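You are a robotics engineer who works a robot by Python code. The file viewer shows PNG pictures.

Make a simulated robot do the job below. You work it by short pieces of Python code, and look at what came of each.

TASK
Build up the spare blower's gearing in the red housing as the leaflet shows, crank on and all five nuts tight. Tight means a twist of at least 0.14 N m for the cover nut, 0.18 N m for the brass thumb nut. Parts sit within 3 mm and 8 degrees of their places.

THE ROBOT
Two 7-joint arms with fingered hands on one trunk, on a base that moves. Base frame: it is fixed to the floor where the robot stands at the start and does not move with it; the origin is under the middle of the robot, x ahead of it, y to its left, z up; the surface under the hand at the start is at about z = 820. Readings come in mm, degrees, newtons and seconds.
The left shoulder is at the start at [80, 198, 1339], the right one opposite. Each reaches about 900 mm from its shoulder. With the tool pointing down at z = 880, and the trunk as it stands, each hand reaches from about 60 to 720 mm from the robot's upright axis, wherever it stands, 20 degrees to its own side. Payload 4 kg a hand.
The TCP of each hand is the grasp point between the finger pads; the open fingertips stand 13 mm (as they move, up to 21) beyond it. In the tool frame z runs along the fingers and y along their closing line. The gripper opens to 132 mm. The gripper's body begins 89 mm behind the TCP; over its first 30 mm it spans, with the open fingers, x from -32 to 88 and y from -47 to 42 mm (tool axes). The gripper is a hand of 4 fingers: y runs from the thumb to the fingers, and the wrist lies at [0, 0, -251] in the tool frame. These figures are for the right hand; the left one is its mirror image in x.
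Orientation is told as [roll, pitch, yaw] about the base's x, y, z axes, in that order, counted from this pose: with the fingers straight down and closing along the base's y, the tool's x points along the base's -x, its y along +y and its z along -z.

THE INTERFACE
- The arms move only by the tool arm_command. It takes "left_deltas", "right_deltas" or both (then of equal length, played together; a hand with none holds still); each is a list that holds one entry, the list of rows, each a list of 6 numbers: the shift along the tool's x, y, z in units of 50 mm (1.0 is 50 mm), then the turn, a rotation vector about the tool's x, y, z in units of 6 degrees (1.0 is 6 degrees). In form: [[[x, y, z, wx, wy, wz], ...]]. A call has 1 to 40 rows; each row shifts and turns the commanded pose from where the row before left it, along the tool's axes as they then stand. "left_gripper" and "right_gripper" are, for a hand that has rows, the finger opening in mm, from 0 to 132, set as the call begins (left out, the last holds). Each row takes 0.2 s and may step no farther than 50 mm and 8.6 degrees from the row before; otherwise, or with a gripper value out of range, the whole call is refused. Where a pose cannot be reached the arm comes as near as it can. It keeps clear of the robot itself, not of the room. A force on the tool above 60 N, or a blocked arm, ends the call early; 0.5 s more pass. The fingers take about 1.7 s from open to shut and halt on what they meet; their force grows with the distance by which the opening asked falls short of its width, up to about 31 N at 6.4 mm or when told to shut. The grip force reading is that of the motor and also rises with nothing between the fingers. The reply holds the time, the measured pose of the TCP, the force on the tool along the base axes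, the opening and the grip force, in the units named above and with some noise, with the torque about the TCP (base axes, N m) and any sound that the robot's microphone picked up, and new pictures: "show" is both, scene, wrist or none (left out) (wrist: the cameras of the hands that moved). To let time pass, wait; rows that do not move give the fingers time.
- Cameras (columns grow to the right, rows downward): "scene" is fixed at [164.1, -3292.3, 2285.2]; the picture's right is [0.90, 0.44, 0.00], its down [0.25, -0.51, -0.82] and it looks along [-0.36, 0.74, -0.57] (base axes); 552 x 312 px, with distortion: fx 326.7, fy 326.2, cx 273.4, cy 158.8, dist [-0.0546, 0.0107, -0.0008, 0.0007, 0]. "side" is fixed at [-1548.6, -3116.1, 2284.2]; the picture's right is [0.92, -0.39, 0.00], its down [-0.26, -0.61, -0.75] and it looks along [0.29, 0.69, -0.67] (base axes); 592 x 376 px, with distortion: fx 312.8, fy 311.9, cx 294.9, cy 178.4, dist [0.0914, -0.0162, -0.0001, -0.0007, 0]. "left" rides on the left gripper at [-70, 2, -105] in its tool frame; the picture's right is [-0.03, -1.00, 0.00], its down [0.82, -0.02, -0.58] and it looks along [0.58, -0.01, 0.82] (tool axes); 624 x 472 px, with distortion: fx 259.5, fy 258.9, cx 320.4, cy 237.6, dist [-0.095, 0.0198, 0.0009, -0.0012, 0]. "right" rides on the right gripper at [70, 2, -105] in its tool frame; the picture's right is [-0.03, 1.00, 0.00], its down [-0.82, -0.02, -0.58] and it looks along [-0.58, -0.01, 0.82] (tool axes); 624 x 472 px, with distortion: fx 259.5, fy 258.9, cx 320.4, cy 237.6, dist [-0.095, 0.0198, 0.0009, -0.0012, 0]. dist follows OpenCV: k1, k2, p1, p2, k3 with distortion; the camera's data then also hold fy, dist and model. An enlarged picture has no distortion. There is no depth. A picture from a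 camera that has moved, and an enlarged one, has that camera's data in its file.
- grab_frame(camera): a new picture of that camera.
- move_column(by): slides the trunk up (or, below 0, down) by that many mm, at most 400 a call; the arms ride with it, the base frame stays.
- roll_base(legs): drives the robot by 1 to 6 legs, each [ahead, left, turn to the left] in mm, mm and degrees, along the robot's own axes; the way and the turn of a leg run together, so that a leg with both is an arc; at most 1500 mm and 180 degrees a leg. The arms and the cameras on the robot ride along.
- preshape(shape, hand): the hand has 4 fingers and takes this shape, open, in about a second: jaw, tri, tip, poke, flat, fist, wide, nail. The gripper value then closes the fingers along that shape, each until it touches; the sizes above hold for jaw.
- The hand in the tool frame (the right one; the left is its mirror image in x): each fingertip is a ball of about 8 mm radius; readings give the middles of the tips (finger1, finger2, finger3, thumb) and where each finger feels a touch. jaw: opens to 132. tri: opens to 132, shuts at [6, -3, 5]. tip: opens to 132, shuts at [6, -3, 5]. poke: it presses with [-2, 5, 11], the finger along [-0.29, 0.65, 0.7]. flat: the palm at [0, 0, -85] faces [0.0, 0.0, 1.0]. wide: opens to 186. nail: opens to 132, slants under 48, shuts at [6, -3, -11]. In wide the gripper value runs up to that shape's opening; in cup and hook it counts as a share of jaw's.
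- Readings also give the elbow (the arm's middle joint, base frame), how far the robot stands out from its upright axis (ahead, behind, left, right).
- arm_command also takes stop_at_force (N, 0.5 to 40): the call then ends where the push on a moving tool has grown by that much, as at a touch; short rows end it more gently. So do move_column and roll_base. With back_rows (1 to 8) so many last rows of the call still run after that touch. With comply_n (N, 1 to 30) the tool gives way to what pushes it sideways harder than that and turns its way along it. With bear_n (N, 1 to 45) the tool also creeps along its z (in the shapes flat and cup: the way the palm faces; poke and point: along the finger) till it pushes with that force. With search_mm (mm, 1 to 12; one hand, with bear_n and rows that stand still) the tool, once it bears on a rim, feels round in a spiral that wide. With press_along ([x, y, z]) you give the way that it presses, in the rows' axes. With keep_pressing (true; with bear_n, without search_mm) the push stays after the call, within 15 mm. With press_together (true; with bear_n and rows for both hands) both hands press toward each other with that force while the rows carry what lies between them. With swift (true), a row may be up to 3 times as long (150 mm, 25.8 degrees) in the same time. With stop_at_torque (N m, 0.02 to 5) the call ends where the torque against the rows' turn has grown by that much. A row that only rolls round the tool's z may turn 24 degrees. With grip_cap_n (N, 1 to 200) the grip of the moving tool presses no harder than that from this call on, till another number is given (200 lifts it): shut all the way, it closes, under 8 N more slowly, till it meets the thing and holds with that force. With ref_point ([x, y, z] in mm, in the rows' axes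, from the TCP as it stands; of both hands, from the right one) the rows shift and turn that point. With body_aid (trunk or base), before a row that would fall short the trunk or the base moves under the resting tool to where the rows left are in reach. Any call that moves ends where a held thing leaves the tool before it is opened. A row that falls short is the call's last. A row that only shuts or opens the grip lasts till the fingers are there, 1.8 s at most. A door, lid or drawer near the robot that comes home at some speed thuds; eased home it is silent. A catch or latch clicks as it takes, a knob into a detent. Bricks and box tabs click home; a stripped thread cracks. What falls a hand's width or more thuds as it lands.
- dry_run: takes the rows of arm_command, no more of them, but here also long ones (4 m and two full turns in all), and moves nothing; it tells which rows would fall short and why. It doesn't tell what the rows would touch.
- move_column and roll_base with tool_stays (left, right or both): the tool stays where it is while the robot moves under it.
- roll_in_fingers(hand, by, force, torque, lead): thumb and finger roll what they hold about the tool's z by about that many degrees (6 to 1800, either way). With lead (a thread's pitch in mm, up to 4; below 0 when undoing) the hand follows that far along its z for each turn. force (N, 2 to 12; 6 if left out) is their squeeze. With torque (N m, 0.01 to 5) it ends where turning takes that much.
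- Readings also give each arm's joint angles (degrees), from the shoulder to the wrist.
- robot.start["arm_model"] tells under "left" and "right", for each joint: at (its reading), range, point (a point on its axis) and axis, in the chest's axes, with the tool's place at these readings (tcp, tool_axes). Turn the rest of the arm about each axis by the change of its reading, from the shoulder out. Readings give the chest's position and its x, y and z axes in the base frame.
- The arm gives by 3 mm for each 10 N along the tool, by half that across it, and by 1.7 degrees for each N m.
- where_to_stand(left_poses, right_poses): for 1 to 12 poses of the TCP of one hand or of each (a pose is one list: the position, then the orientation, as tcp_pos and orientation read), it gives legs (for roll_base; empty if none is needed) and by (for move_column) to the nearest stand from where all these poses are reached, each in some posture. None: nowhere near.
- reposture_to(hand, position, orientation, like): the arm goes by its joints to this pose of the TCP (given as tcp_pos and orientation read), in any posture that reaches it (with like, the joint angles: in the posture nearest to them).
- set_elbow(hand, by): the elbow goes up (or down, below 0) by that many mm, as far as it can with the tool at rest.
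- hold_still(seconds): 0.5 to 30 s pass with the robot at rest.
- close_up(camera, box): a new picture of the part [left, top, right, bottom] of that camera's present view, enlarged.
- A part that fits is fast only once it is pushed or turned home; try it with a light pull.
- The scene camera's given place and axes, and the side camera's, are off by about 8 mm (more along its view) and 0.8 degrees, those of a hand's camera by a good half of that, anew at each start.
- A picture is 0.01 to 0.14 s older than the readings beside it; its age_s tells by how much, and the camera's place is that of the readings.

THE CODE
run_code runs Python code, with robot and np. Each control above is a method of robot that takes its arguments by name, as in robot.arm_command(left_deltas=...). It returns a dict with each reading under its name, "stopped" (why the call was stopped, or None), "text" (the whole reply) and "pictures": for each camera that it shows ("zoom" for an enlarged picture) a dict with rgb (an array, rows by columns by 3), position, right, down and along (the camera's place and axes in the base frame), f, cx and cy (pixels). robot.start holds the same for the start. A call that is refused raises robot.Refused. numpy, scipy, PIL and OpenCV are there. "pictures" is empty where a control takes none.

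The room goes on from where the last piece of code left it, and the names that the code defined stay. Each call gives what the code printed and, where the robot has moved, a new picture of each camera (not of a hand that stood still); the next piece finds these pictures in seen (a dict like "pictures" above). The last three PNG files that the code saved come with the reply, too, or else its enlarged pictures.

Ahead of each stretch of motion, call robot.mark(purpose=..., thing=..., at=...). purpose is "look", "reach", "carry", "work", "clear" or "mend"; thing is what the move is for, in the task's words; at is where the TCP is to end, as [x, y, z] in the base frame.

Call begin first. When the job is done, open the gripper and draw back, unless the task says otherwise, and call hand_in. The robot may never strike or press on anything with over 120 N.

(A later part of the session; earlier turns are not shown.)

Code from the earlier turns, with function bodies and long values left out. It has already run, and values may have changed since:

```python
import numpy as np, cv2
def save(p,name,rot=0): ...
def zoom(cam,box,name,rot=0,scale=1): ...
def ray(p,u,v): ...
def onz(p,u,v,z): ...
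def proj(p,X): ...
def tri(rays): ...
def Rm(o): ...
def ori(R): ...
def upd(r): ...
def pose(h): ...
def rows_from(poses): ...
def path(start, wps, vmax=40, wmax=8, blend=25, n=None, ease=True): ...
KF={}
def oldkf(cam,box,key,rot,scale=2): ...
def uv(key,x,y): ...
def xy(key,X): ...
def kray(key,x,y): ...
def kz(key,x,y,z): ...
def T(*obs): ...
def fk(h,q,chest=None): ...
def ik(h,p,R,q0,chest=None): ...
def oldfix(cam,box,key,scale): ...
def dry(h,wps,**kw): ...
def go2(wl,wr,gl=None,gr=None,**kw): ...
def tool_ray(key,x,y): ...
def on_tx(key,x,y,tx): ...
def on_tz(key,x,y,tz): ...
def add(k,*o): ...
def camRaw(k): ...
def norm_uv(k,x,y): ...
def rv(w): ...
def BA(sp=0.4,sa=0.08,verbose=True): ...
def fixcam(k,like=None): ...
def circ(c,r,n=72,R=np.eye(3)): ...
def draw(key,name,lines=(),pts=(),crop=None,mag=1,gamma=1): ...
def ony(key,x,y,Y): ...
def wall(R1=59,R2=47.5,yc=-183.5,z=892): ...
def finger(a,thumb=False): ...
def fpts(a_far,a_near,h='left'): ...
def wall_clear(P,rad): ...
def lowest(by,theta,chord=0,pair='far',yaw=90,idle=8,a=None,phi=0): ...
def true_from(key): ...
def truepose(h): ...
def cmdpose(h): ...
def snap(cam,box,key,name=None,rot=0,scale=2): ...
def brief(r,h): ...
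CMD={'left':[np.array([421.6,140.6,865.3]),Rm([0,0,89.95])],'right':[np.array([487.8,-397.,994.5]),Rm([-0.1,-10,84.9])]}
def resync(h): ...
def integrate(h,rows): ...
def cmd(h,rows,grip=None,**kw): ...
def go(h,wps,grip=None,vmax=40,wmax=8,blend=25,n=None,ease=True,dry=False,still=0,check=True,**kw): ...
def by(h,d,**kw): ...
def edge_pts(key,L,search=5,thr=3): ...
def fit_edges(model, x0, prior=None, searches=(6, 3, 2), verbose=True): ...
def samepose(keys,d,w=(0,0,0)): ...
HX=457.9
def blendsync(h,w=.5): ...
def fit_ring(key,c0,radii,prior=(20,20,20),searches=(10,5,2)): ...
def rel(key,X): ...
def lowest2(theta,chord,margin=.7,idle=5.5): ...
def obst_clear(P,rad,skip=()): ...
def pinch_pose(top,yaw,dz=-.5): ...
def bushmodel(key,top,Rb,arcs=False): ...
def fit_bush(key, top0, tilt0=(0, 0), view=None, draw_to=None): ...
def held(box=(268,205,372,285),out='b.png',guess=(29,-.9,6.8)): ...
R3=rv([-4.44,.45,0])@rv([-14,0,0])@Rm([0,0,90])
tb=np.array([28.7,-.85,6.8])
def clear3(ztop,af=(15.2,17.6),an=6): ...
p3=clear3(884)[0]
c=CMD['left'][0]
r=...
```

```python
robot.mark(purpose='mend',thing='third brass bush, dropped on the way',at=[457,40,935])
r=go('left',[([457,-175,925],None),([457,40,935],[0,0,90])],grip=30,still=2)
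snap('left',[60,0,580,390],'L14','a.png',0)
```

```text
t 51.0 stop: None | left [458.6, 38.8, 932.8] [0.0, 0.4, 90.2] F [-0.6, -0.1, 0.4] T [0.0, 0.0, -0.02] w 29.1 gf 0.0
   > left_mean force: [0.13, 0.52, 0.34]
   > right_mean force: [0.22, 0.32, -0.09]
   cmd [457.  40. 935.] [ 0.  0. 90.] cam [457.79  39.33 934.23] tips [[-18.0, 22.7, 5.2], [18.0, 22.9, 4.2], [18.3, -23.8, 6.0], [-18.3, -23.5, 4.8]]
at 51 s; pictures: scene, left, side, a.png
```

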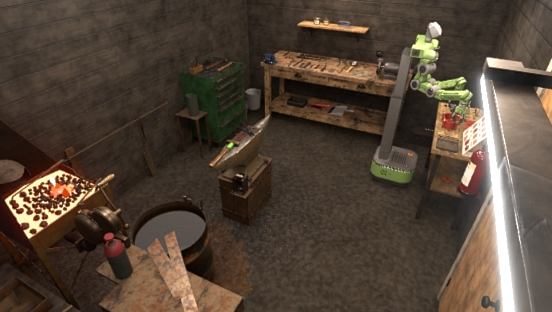

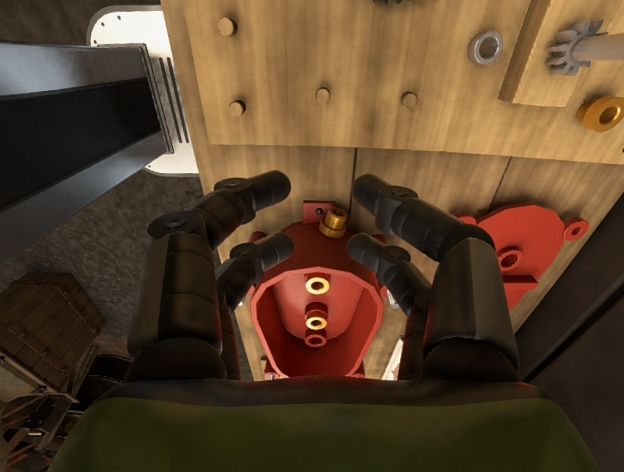

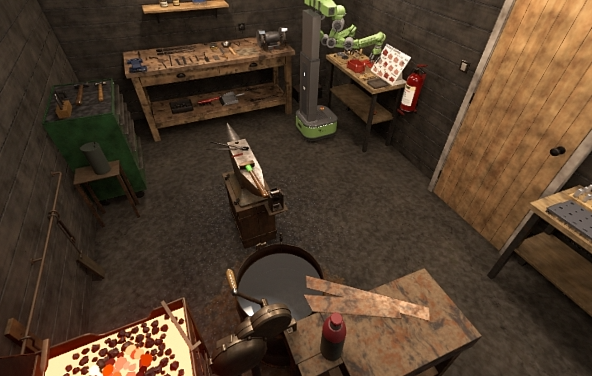

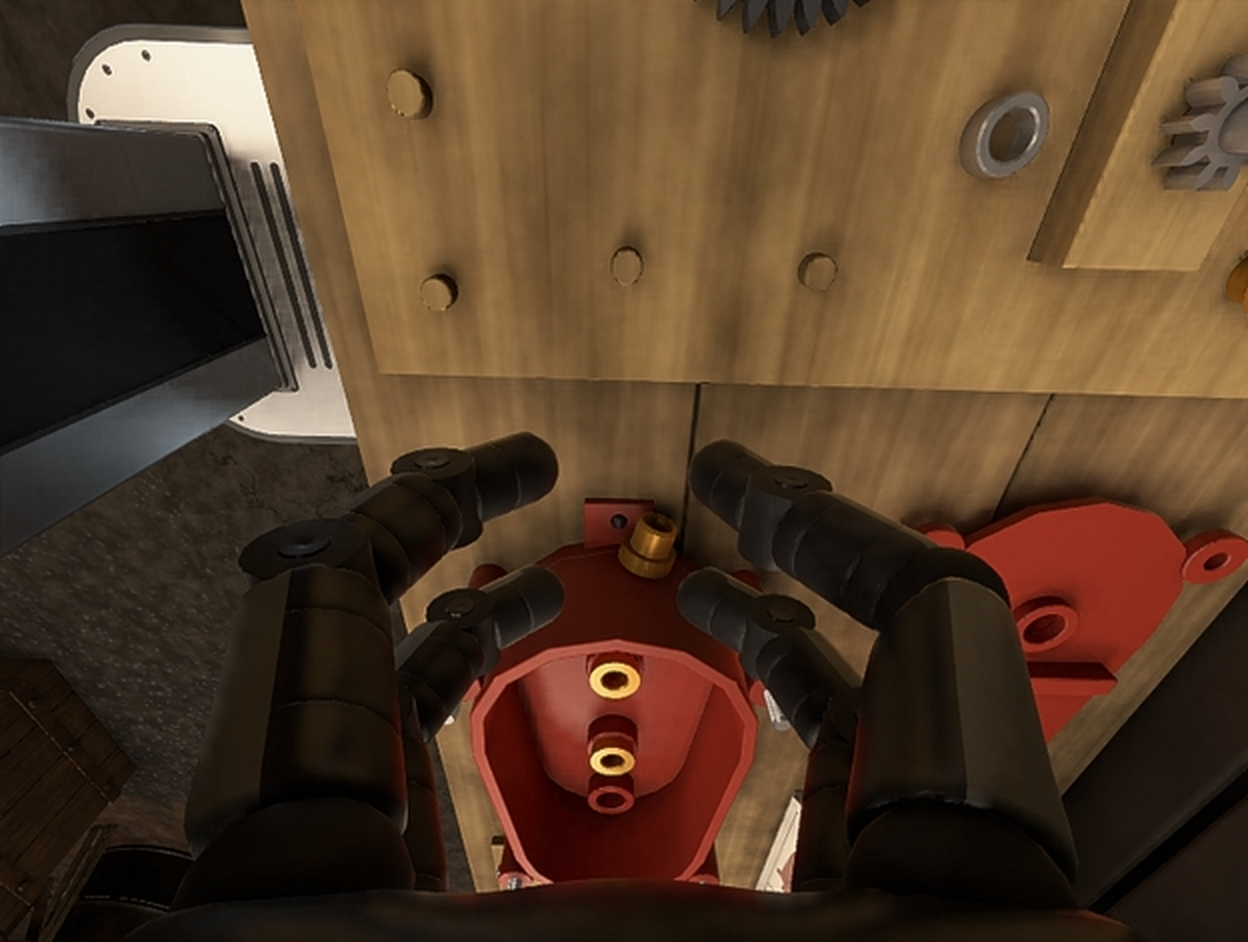

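```python
snap('left',[285,180,389,260],'L15','a.png',0)
print(kz('L14',649,550,838))
snap('left',[470,0,624,140],'Lsh','b.png',0)
```

```text
[471.53 -23.49 838.  ]
at 51 s; pictures: a.png, b.png
```

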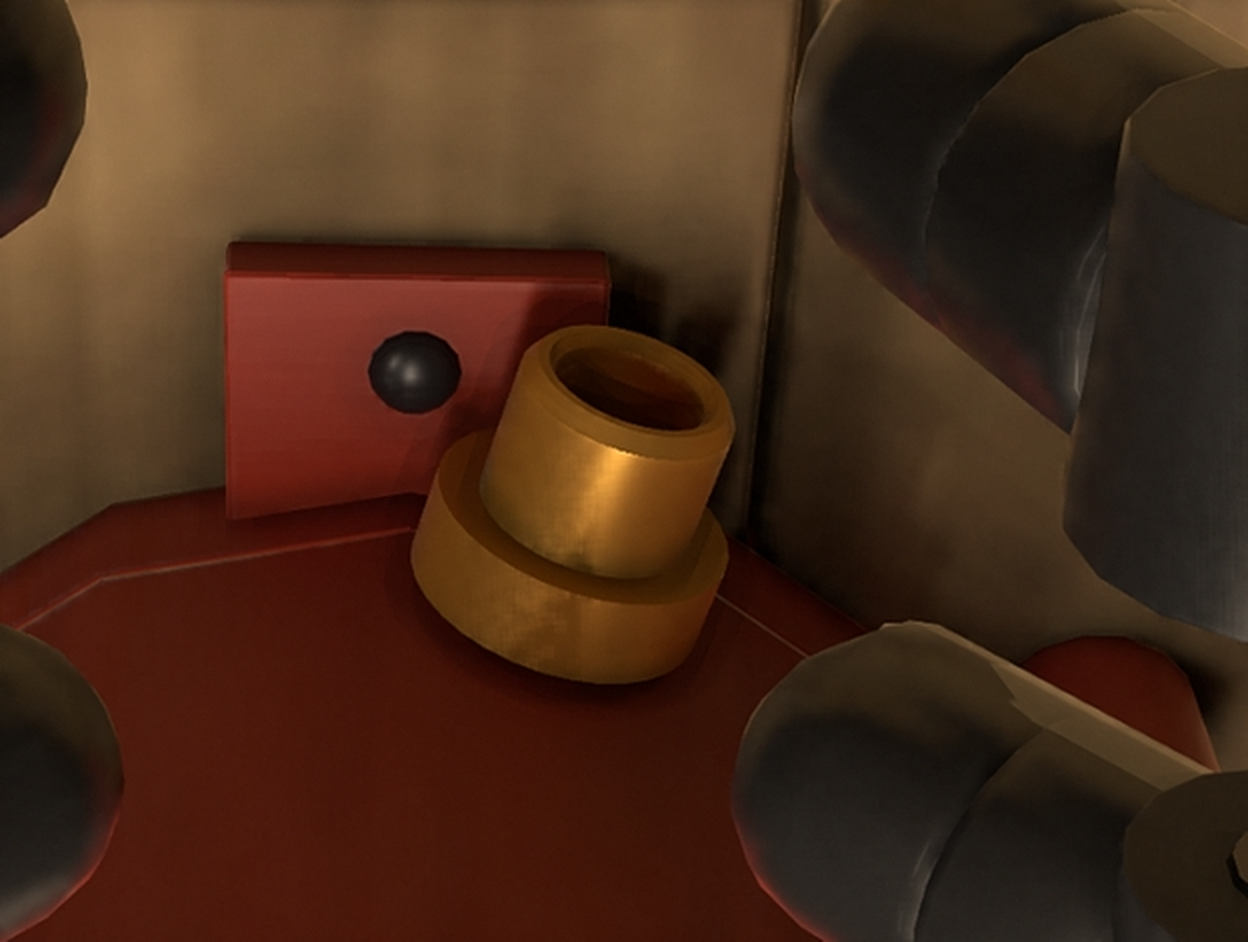

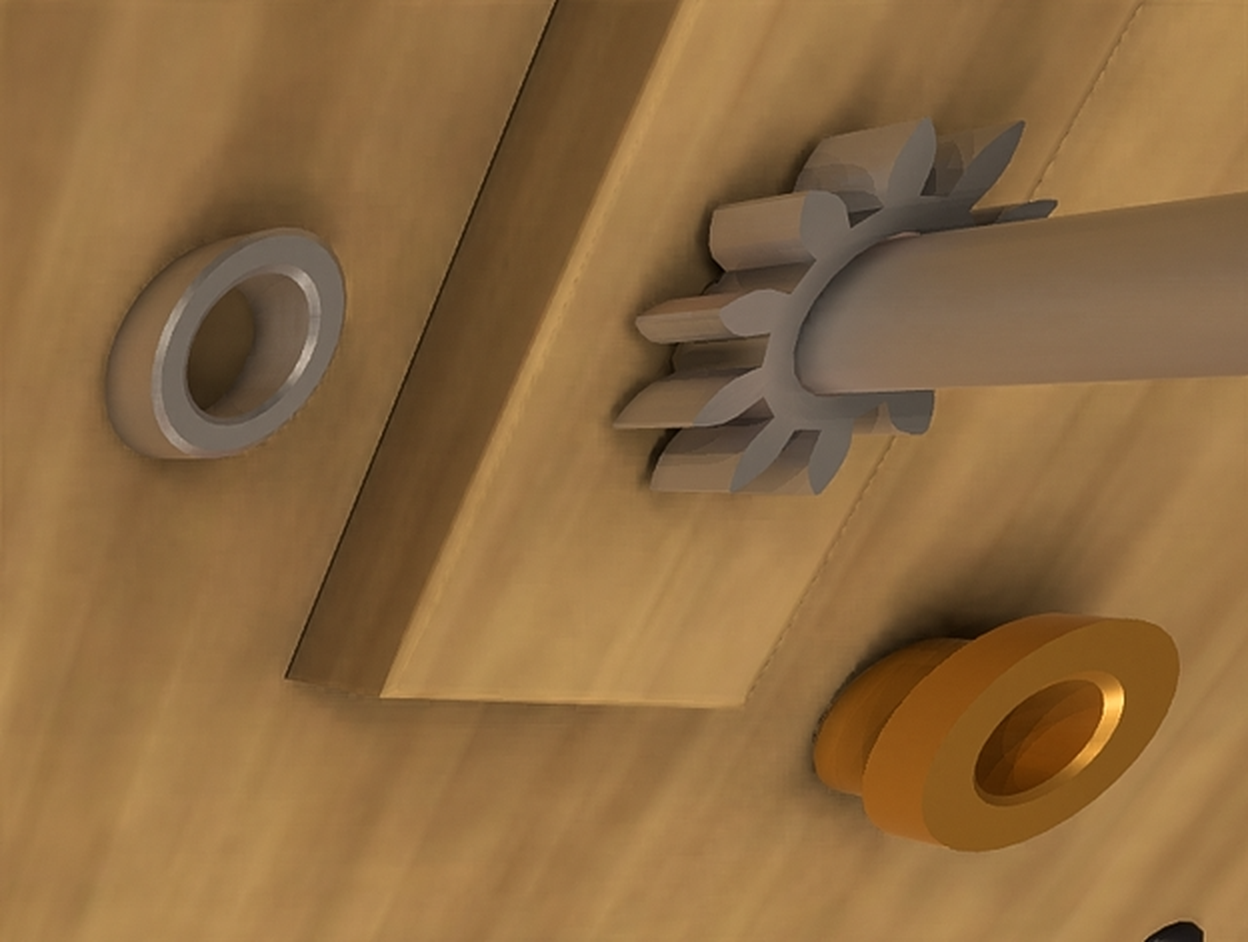

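```python
def axisR(az,el):
    # bush frame: z from small end to flange; small end points to azimuth az, elevation el
    d=-np.array([np.cos(np.radians(el))*np.cos(np.radians(az)),np.cos(np.radians(el))*np.sin(np.radians(az)),np.sin(np.radians(el))])
    x=np.array([np.sin(np.radians(az)),-np.cos(np.radians(az)),0]);return np.c_[x,np.cross(d,x),d]
def bush_lines(key,top,Rb):
    o=np.array(KF[key]['position']);v=Rb.T@(o-top);a0=np.arctan2(v[1],v[0]);up=v[2]>0
    def arc(z,r,half,c=a0): a=c+np.radians(np.linspace(-half,half,31));return top+np.stack([r*np.cos(a),r*np.sin(a),0*a-z],1)@Rb.T
    L=[arc(0,12.55,180 if up else 80),arc(8,12.55,80),arc(19.2,9,80)]
    L+=[arc(0,7.15,180)] if up else [arc(20.4,8.1,180),arc(8,9,70)]
    for s in(1,-1):
        e=np.array([np.cos(a0+s*np.radians(87)),np.sin(a0+s*np.radians(87)),0])
        L.append(np.array([top+Rb@(9*e-[0,0,z]) for z in np.linspace(11,18.5,12)]));L.append(np.array([top+Rb@(12.55*e-[0,0,z]) for z in np.linspace(1,7,10)]))
    return L
def fit_lying(key,x0,prior=(5,5,1,10,10),out='a.png',searches=(10,5,2)):
    M=lambda x:[(key,l) for l in bush_lines(key,x[:3],axisR(x[3],x[4]))]
    x=fit_edges(M,x0,prior,searches);draw(key,out,[l for k,l in M(x)],gamma=.7);return x
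e=kz('L15',628,383,838);f_=kz('L15',565,590,838);print(e,f_,kz('L15',414,371,827.2))
az=np.degrees(np.arctan2(*(e-f_)[1::-1]));print(az)
t0=e+axisR(az,0)@[0,0,20.4]
x=fit_lying('L15',np.r_[t0,az,0]);xl=x.copy()
```

```text
[474.75  -9.81 838.  ] [470.8  -29.86 838.  ] [457.87 -15.46 827.2 ]
78.85178177708464
   fit [469.8  -28.25 840.02  75.35  -0.12] inliers 116 / 185
at 51 s; pictures: a.png
```

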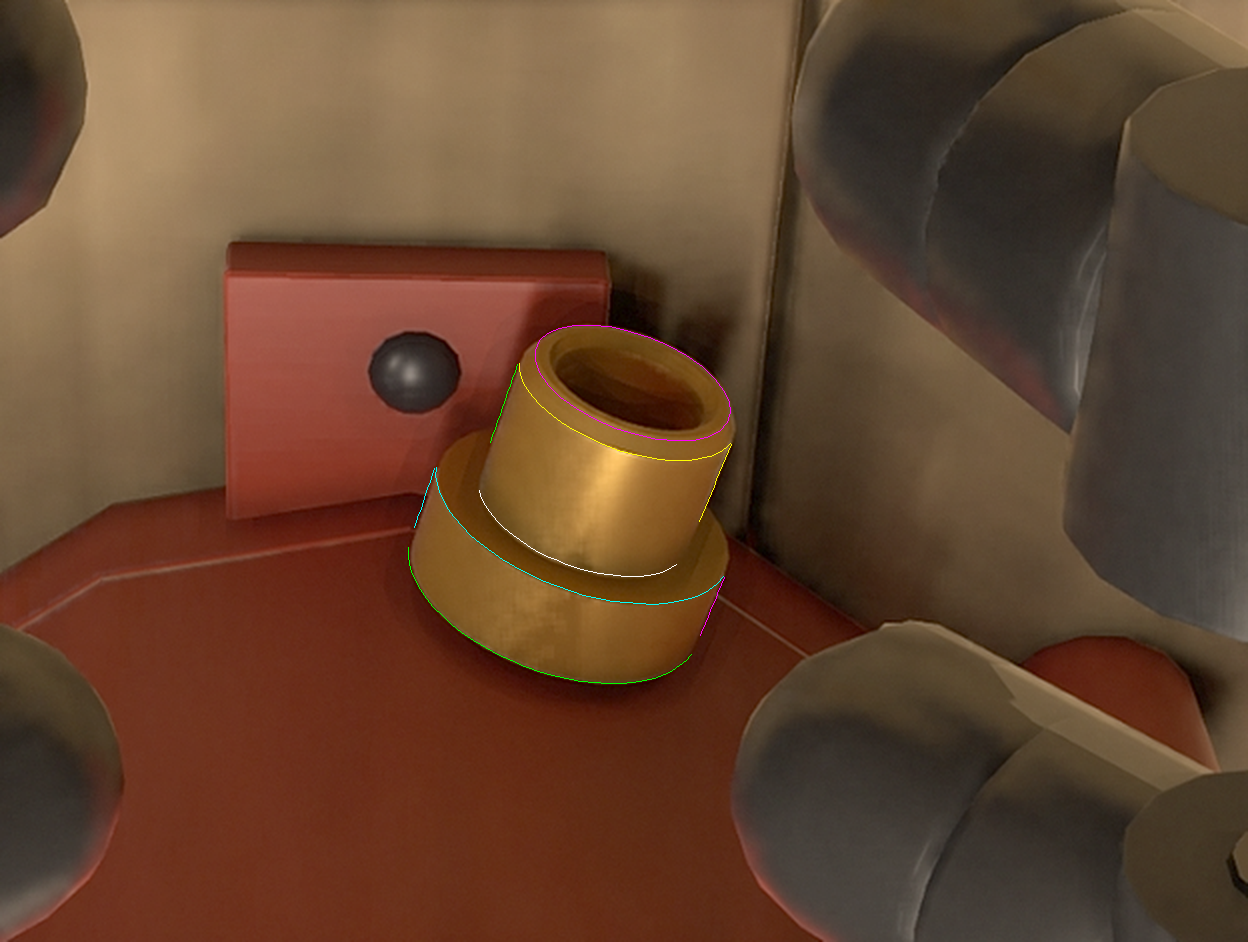

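```python
def lying_pose(x,s,pair,lean=0,up=1):
    Rb=axisR(x[3],x[4]);P=np.array(x[:3])-Rb@[0,0,s]+[0,0,up]
    R=rv([0,0,x[3]-90])@rv([-lean,0,0])@Rm([0,0,90])
    return P-R@[18 if pair=='far' else -18,0,5],R
x=np.array([469.8,-29.,839.,75.4,0]);p,R=lying_pose(x,15.5,'far');print(p,ori(R))
robot.mark(purpose='mend',thing='third brass bush, lying at the housing wall',at=list(p))
r=go('left',[(p+[0,0,24],R)],vmax=25,still=3)
snap('left',[268,190,372,270],'L16')
x=fit_lying('L16',x,prior=(5,5,3,10,10));print(rel('L16',x[:3]))
```

```text
[478.24   3.42 845.  ] [ 0.   0.  75.4]
t 52.7 stop: None | left [478.8, 2.5, 866.8] [-0.2, 0.1, 75.6] F [0.4, 1.1, 0.2] T [0.03, 0.03, 0.03] w 29.2 gf 0.0
   > left_mean force: [0.26, -0.22, -0.13]
   > right_mean force: [0.03, -0.3, -0.08]
   cmd [478.24   3.42 869.  ] [ 0.   0.  75.4] cam [478.8    2.83 866.62] tips [[-18.0, 22.7, 5.2], [18.0, 22.9, 4.2], [18.3, -23.8, 6.0], [-18.3, -23.5, 4.8]]
   fit [470.51 -29.44 838.47  75.48   0.09] inliers 100 / 167
[ -8.29 -32.26 -28.15]
at 53 s; pictures: scene, left, side, a.png
```

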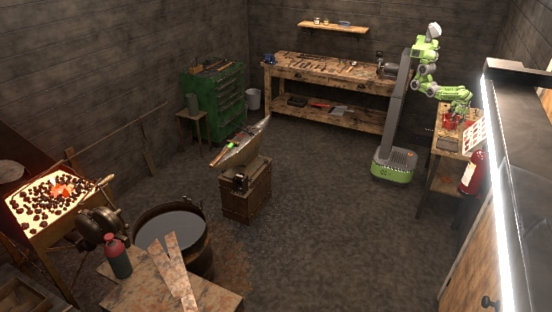

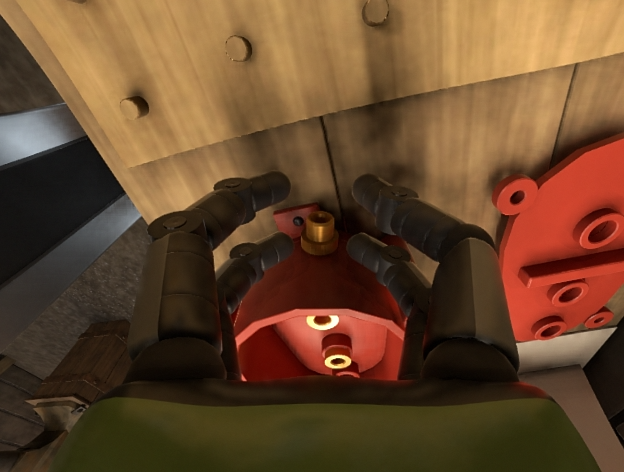

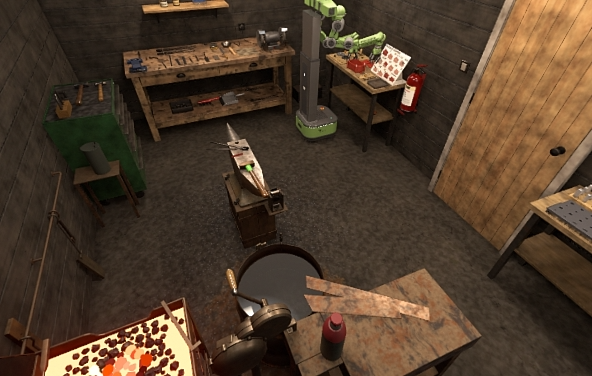

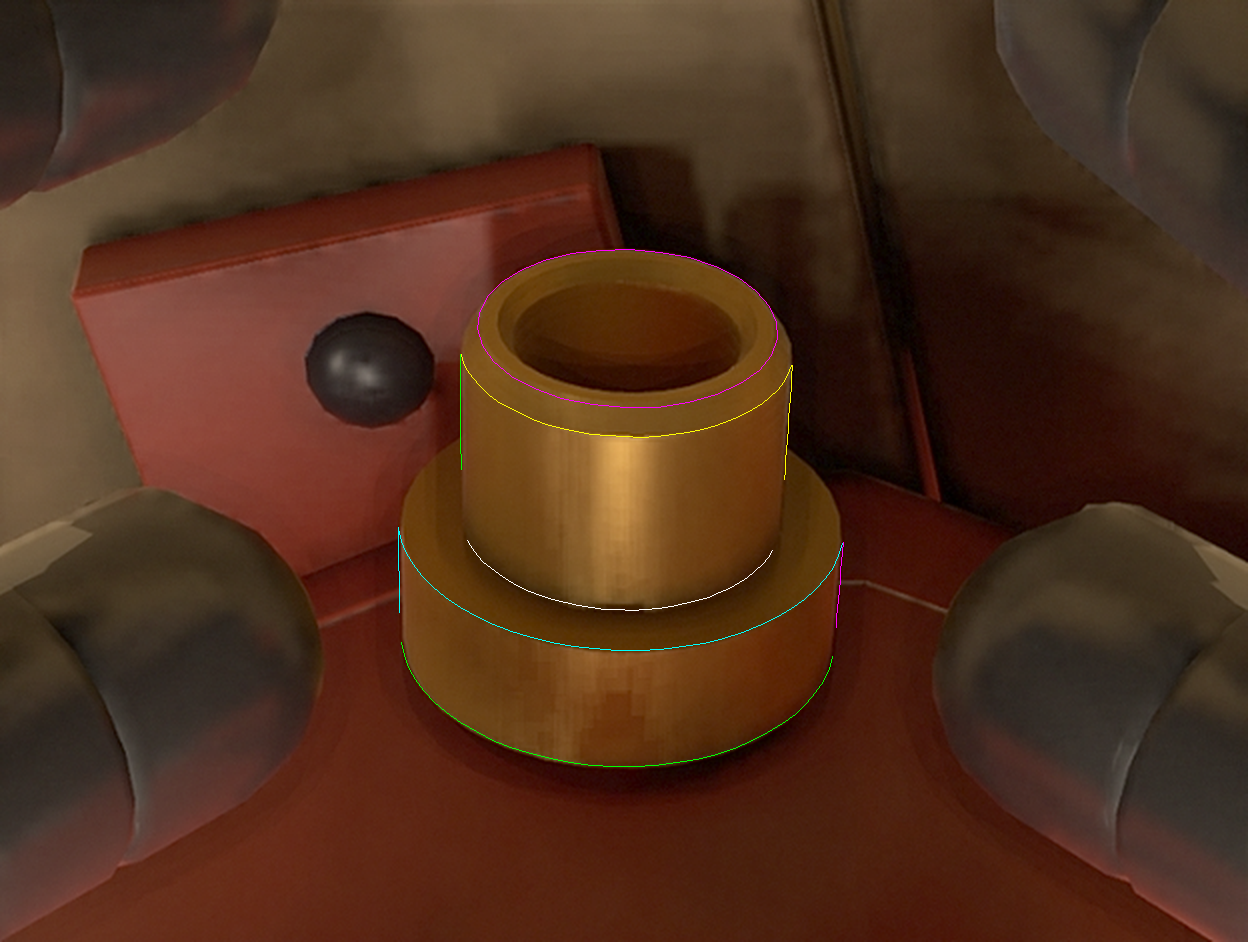

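```python
def sync_to(key,h='left'):
    # take the pose of a picture as the present commanded position
    CMD[h][0]=KF[key]['tcp'][0].copy()
sync_to('L16')
p,R=lying_pose(x,15,'far',up=.5)
r=go('left',[(p,R)],vmax=10,stop_at_force=8)
r=cmd('left',[[0.]*6],grip=0,grip_cap_n=10)
r=by('left',[1,5,8],vmax=6,still=1)
snap('left',[268,200,372,280],'L17')
pp,RR=KF['L17']['tcp'];x1=fit_lying('L17',np.r_[pp+x[:3]-p,x[3:]],prior=(5,5,3,10,10));print('in tool',RR.T@(x1[:3]-pp))
```

```text
t 54.1 stop: None | left [479.1, 2.1, 844.5] [-0.1, 0.1, 75.6] F [-0.8, 0.0, 0.5] T [0.0, 0.0, 0.01] w 29.2 gf 0.1
   cmd [478.78   2.51 843.99] [ 0.    0.   75.48] cam [479.11   2.82 844.42] tips [[-18.0, 22.7, 5.2], [18.0, 22.9, 4.2], [18.3, -23.8, 6.0], [-18.3, -23.5, 4.8]]
t 55.8 stop: None | left [479.2, 2.1, 844.6] [-0.2, 0.1, 75.6] F [1.0, -0.8, -0.3] T [0.06, 0.01, -0.02] w 5.2 gf 10.3
   > left_mean force: [0.07, 0.08, -0.17]
   > left_touch: [-, [19.1, 9.7, 4.8], [18.0, -7.0, 5.1], -]
   > right_mean force: [-0.09, 0.05, -0.24]
   cmd [478.78   2.51 843.99] [ 0.    0.   75.48] cam [479.13   2.82 844.51] tips [[-17.8, 4.4, 3.1], [17.9, 16.2, 5.0], [17.6, -11.7, 3.9], [-18.0, -4.4, 3.3]]
t 57.0 stop: None | left [478.7, 8.1, 854.0] [-0.2, 0.1, 75.6] F [-0.5, 1.2, 0.1] T [0.04, 0.01, -0.01] w 5.3 gf 10.5
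   > left_touch: [-, [18.8, 9.8, 5.0], [18.2, -7.0, 4.5], -]
   cmd [479.78   7.51 851.99] [ 0.    0.   75.48] cam [480.03   8.12 853.56] tips [[-17.9, 5.8, 3.9], [17.9, 16.2, 5.0], [17.6, -11.7, 3.9], [-18.0, -4.4, 3.3]]
   fit [471.69 -23.69 847.86  78.06   1.8 ] inliers 55 / 91
in tool [32.9   0.37  5.62]
at 57 s; pictures: scene, left, side, a.png
```

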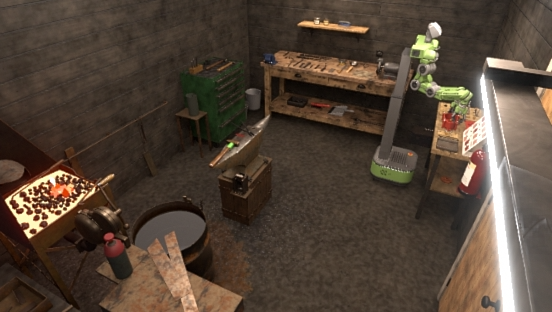

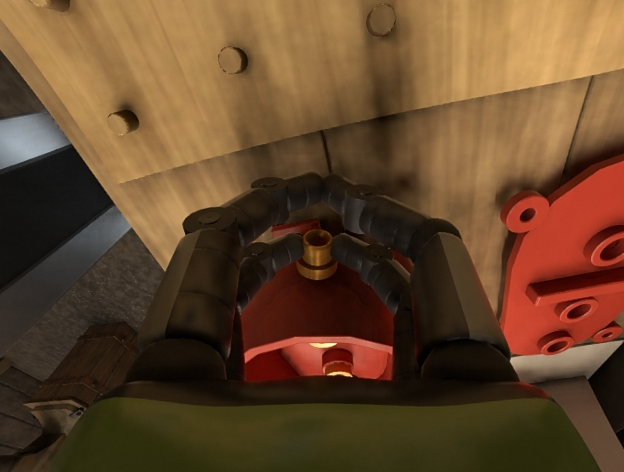

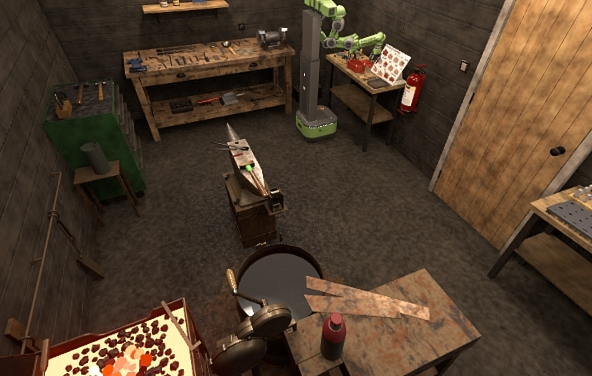

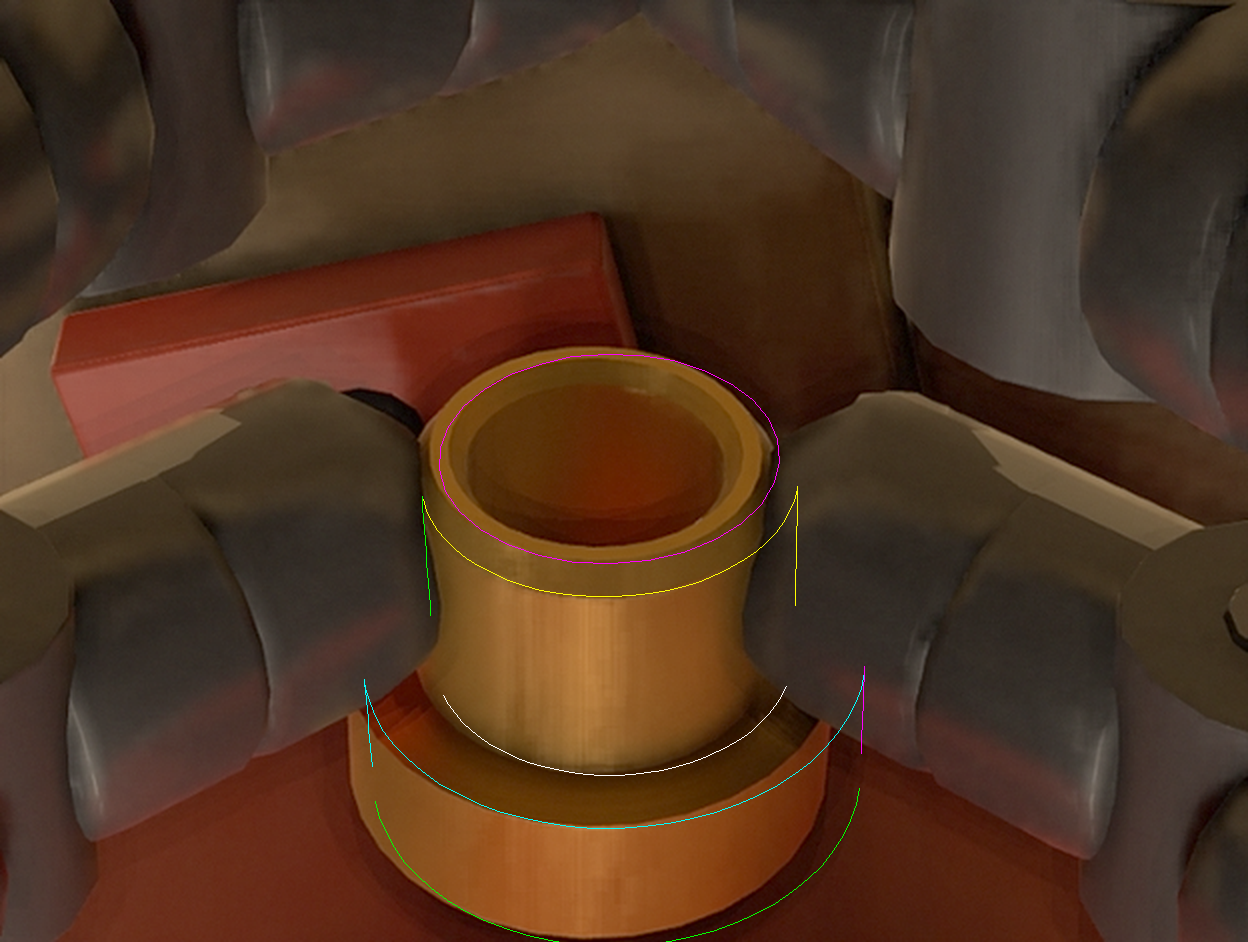

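```python
blendsync('left',1)
R=rv([-5,0,0])@Rm([0,0,90]);p=np.array([426,55,842.2])-R@[33,1.5,5.6];print(p)
robot.mark(purpose='mend',thing='third brass bush',at=list(p))
r=go('left',[(CMD['left'][0]+[-5,15,8],None),(p+[0,0,14],R),(p+[0,0,4],R)],vmax=18,wmax=4,blend=8,still=2)
r=go('left',[(p+[0,0,-4],R)],vmax=2,stop_at_force=2)
snap('left',[268,200,372,280],'L17','b.png')
```

```text
[427.5   88.36 844.9 ]
t 59.1 stop: None | left [428.4, 89.2, 848.1] [0.0, 5.1, 89.7] F [0.5, 0.7, -0.9] T [0.01, 0.0, 0.03] w 5.3 gf 9.8
   > left_mean force: [0.21, -0.32, -0.86]
   > left_touch: [-, [18.0, 9.8, 4.7], [17.9, -6.6, 5.1], -]
   > right_mean force: [-0.35, 0.19, -0.1]
   cmd [427.5   88.36 848.9 ] [-0.  5. 90.] cam [428.27  90.06 847.63] tips [[-17.9, 5.8, 3.9], [17.9, 16.2, 5.0], [17.6, -11.7, 3.9], [-18.0, -4.4, 3.3]]
t 60.9 stop: stopped in row 6 (left hand): the force on the tool changed by as much as was asked; the commanded pose now lies on the row's line, as far along as the tool got | left [429.0, 89.4, 843.7] [-0.1, 5.0, 89.8] F [0.0, -0.8, 0.5] T [0.03, -0.01, -0.01] w 5.5 gf 9.1
   > left_touch: [-, [17.7, 10.1, 4.8], [18.5, -6.7, 4.1], -]
   > stopped in row 6 (left hand): the force on the tool changed by as much as was asked; the commanded pose now lies on the row's line, as far along as the tool got
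   resynced
   cmd [428.9   89.48 843.33] [-0.1  5.  89.8] cam [428.66  89.68 842.46] tips [[-17.9, 5.8, 3.9], [17.9, 16.2, 5.0], [17.6, -11.7, 3.9], [-18.0, -4.4, 3.3]]
at 61 s; pictures: scene, left, side, b.png
```

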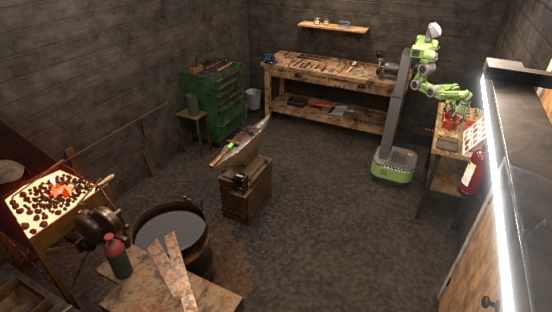

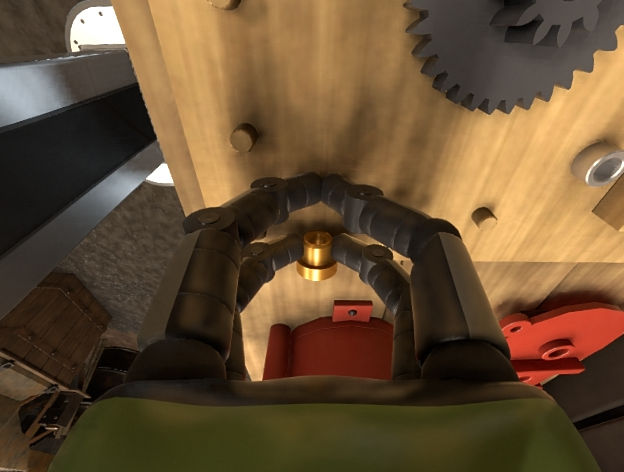

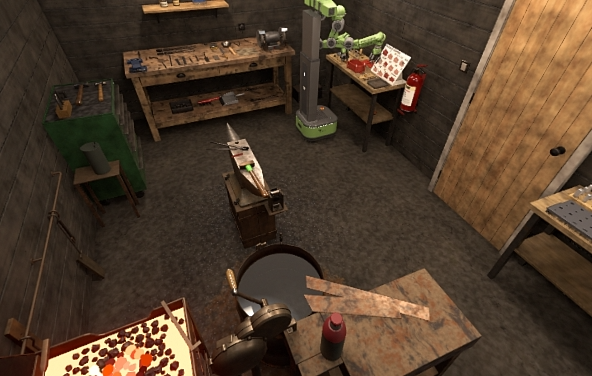

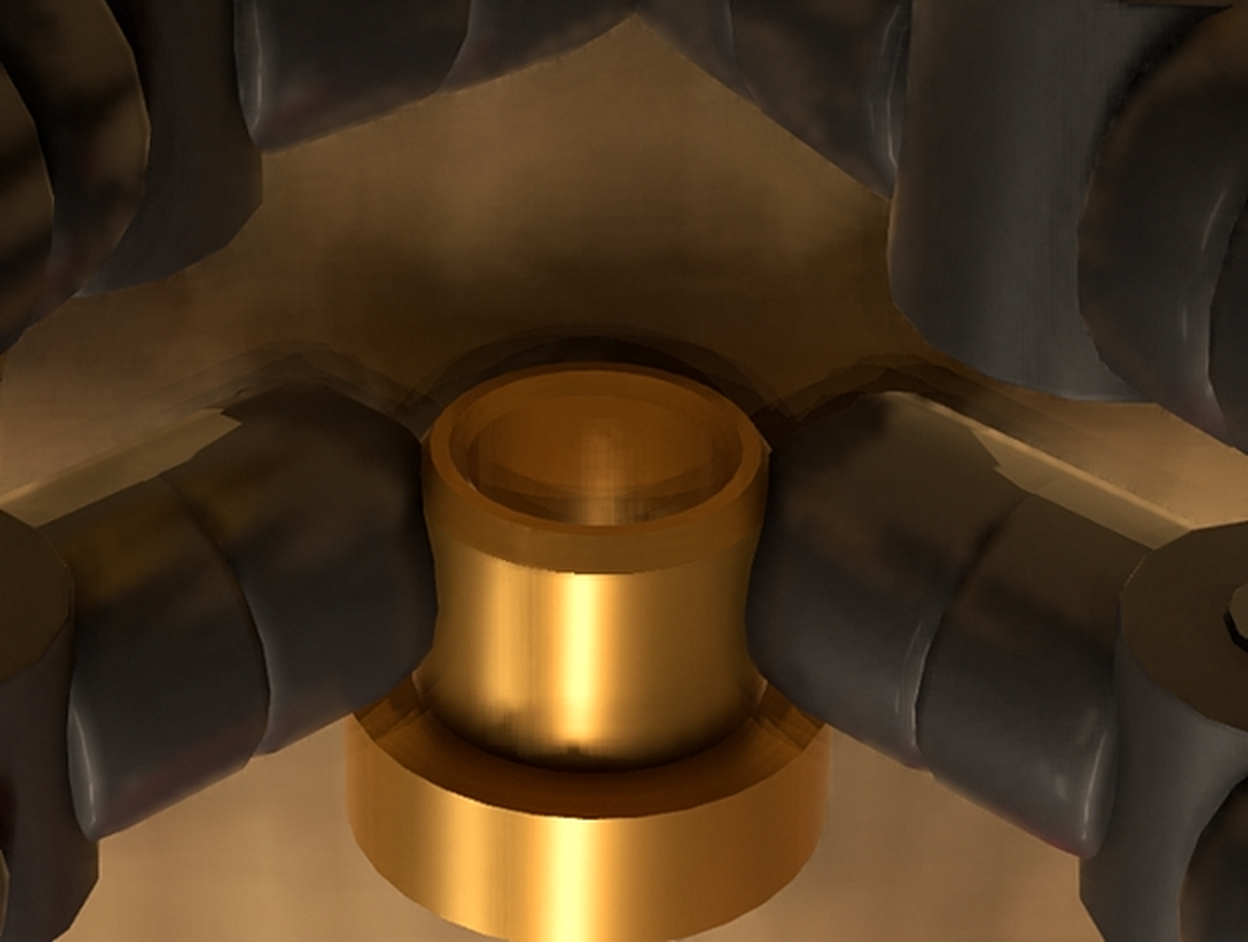

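```python
r=cmd('left',[[0.]*6],grip=27)
snap('left',[268,200,372,290],'L17')
x=fit_lying('L17',[427.3,56,841.5,90,-17],prior=(5,5,2,15,15),out='b.png')
```

```text
t 62.2 stop: None | left [428.4, 89.0, 843.2] [-0.1, 5.0, 89.8] F [-1.7, 0.0, 2.4] T [0.06, 0.04, -0.04] w 29.6 gf 9.3
   > left_mean force: [-0.04, 0.0, 1.76]
   > left_touch: [[-23.3, 19.1, 13.9], -, -, [-23.1, -25.0, 14.3]]
   > right_mean force: [-0.16, 0.05, 0.05]
   cmd [428.9   89.48 843.33] [-0.1  5.  89.8] cam [428.07  89.69 841.97] tips [[-18.0, 20.0, 3.9], [17.9, 18.7, 3.8], [17.6, -19.5, 4.1], [-18.8, -23.3, 5.3]]
Traceback (most recent call last):
  File "code56", line 3, in <module>
    x=fit_lying('L17',[427.3,56,841.5,90,-17],prior=(5,5,2,15,15),out='b.png')
  File "code52", line 16, in fit_lying
    x=fit_edges(M,x0,prior,searches);draw(key,out,[l for k,l in M(x)],gamma=.7);return x
  File "code31", line 21, in fit_edges
    s=least_squares(f,x,loss='cauchy',f_scale=.5);x=s.x
  File "code31", line 18, in f
    r=[((proj(KF[k],L)-m[1])*m[2]).sum(1)[m[3]] for (k,L),m in zip(model(z),M)]
         ~~~~~~~~~~~~~^~~~~
ValueError: operands could not be broadcast together with shapes (12,2) (31,2)
at 62 s; pictures: scene, left, side, 257_zoom.png
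```

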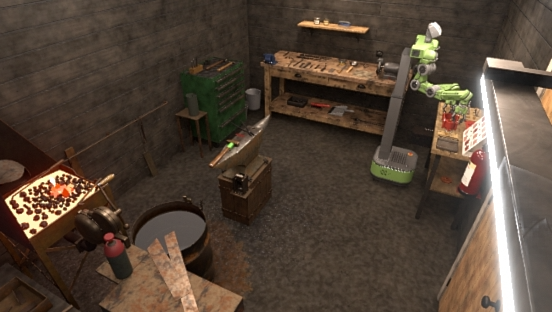

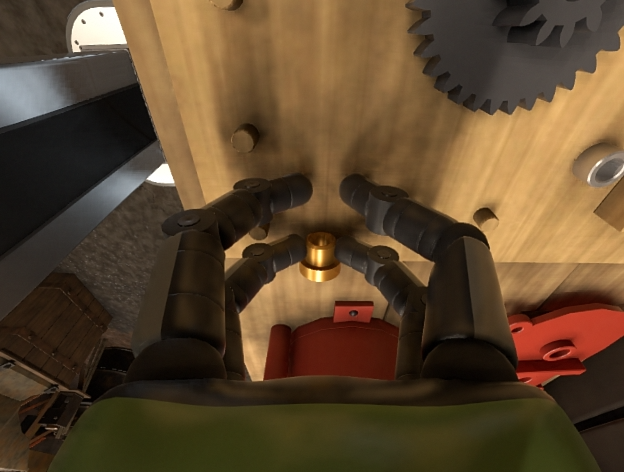

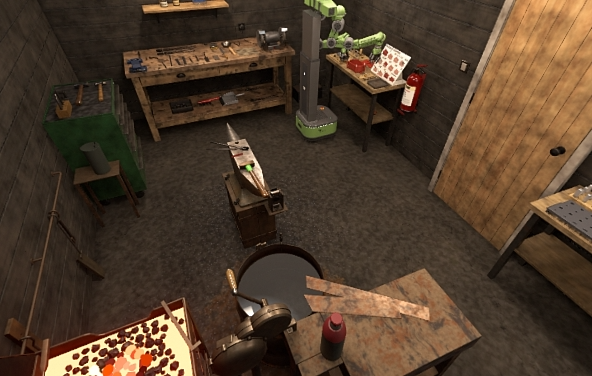

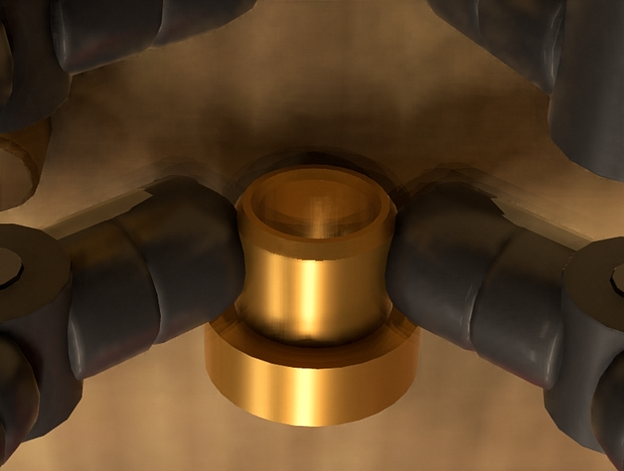

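```python
def wait(t=.6,h='left'):
    r=upd(robot.hold_still(seconds=t));brief(r,h);print('   tips',r[h+'_fingertips']);return r
r=wait(.6)
snap('left',[268,200,372,290],'L17','a.png')
```

```text
t 63.0 stop: None | left [428.4, 89.0, 843.6] [-0.1, 5.0, 89.8] F [-0.3, 1.2, 3.4] T [0.06, -0.02, -0.01] w 26.1 gf 0.1
   > left_mean force: [-0.29, 0.02, 2.2]
   > left_touch: [[-23.1, 18.9, 13.6], -, -, [-23.0, -23.5, 13.7]]
   > right_mean force: [-0.42, -0.15, 0.35]
   tips [[-18.1, 20.0, 4.8], [17.9, 22.3, 5.1], [17.7, -22.2, 6.0], [-19.2, -20.5, 4.8]]
at 63 s; pictures: scene, left, side, a.png
```

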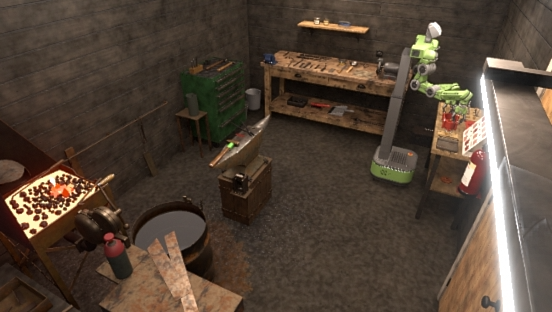

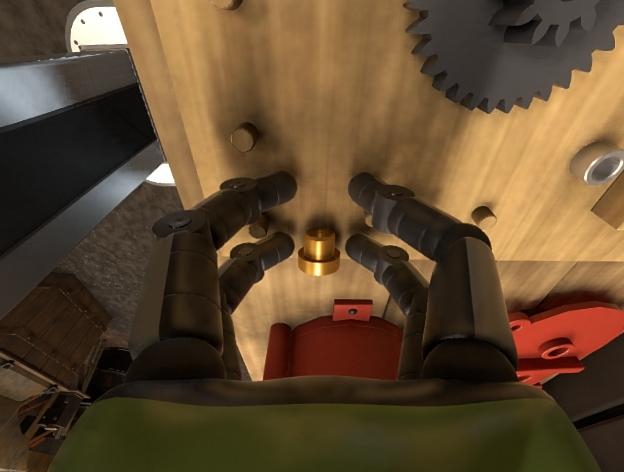

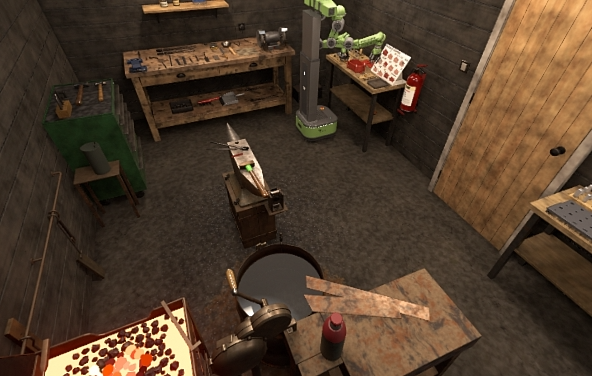

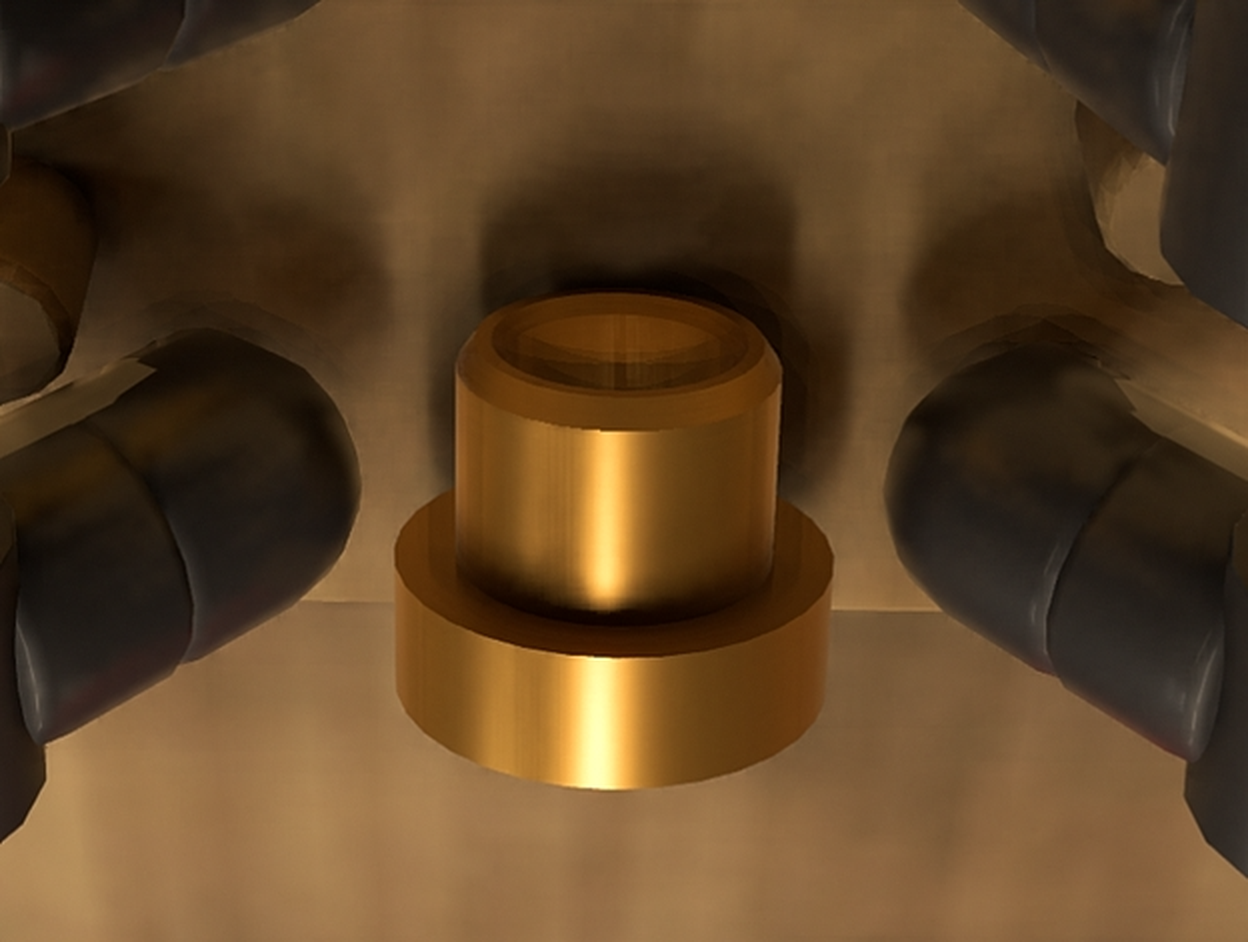

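```python
def bush_lines(key,top,Rb,up=False):
    o=np.array(KF[key]['position']);v=Rb.T@(o-top);a0=np.arctan2(v[1],v[0])
    def arc(z,r,half,c=a0): a=c+np.radians(np.linspace(-half,half,31));return top+np.stack([r*np.cos(a),r*np.sin(a),0*a-z],1)@Rb.T
    L=[arc(0,12.55,180 if up else 80),arc(8,12.55,80),arc(18.8,9,80)]
    L+=[arc(0,7.15,180)] if up else [arc(20.4,8.1,180),arc(8,9,70)]
    for s in(1,-1):
        e=np.array([np.cos(a0+s*np.radians(87)),np.sin(a0+s*np.radians(87)),0])
        L.append(np.array([top+Rb@(9*e-[0,0,z]) for z in np.linspace(11,18.5,12)]));L.append(np.array([top+Rb@(12.55*e-[0,0,z]) for z in np.linspace(1,7,10)]))
    return L
def fit_lying(key,x0,prior=(5,5,1,10,10),out='a.png',searches=(10,5,2),up=False):
    M=lambda x:[(key,l) for l in bush_lines(key,x[:3],axisR(x[3],x[4]),up)]
    x=fit_edges(M,x0,prior,searches);draw(key,out,[l for k,l in M(x)],gamma=.7);return x
e=kz('L17',621,343,836.2);t0=e+axisR(90,-17.6)@[0,0,20.4];print(t0)
x=fit_lying('L17',np.r_[t0,90,-17.6],prior=(5,5,1,15,15),out='b.png')
sync_to('L17');CMD['left'][0][2]=843
p,R=lying_pose(x,4,'near',lean=-15,up=.5);print(p,ori(R))
Rup=rv([0,0,x[3]-90])@rv([-53,0,0])@Rm([0,0,90]);pup=np.array([427,105,846])-Rup@[-18,0,5]
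go('left',[(CMD['left'][0]+[0,0,24],None),(p+[0,0,22],R),(p,R),(p+[0,10,25],R),(pup+[0,0,20],Rup),(pup,Rup)],dry=True)
r=go('left',[(CMD['left'][0]+[0,0,26],None),(p+[0,0,22],R)],vmax=20,wmax=6,blend=10,grip=36,still=3)
snap('left',[268,130,372,215],'L18')
x=fit_lying('L18',x,prior=(5,5,2,15,15),out='a.png',up=False);print(rel('L18',x[:3]))
```

```text
[428.03  57.63 842.37]
   fit [427.88  56.2  840.89  89.71 -16.9 ] inliers 103 / 149
[427.81  41.35 840.4 ] [  0.   -15.    89.71]
15 rows; left hand would fall short: row 13, 14, 15 (row 13: joint 5 at its end (1 is at the shoulder); short by 4.0 mm and 7.0 degrees; another posture of the arm reaches the last pose; with body_aid the robot looks for a place from which the rows are in reach)
t 65.2 stop: None | left [427.8, 40.3, 862.1] [-0.3, -14.8, 89.7] F [0.1, 0.8, -0.1] T [0.01, -0.01, 0.01] w 36.0 gf 0.0
   > left_mean force: [-0.51, -0.25, -0.29]
   > right_mean force: [-0.01, -0.15, -0.53]
   cmd [427.81  41.35 862.4 ] [  0.   -15.    89.71] cam [427.16  40.75 863.67] tips [[-18.1, 27.2, 6.1], [18.0, 25.7, 5.4], [18.4, -26.1, 5.7], [-19.0, -25.7, 5.5]]
   fit [427.6   56.56 841.76  89.57 -17.5 ] inliers 92 / 111
[  0.44  15.81 -21.92]
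at 65 s; pictures: scene, left, side, b.png, a.png
```

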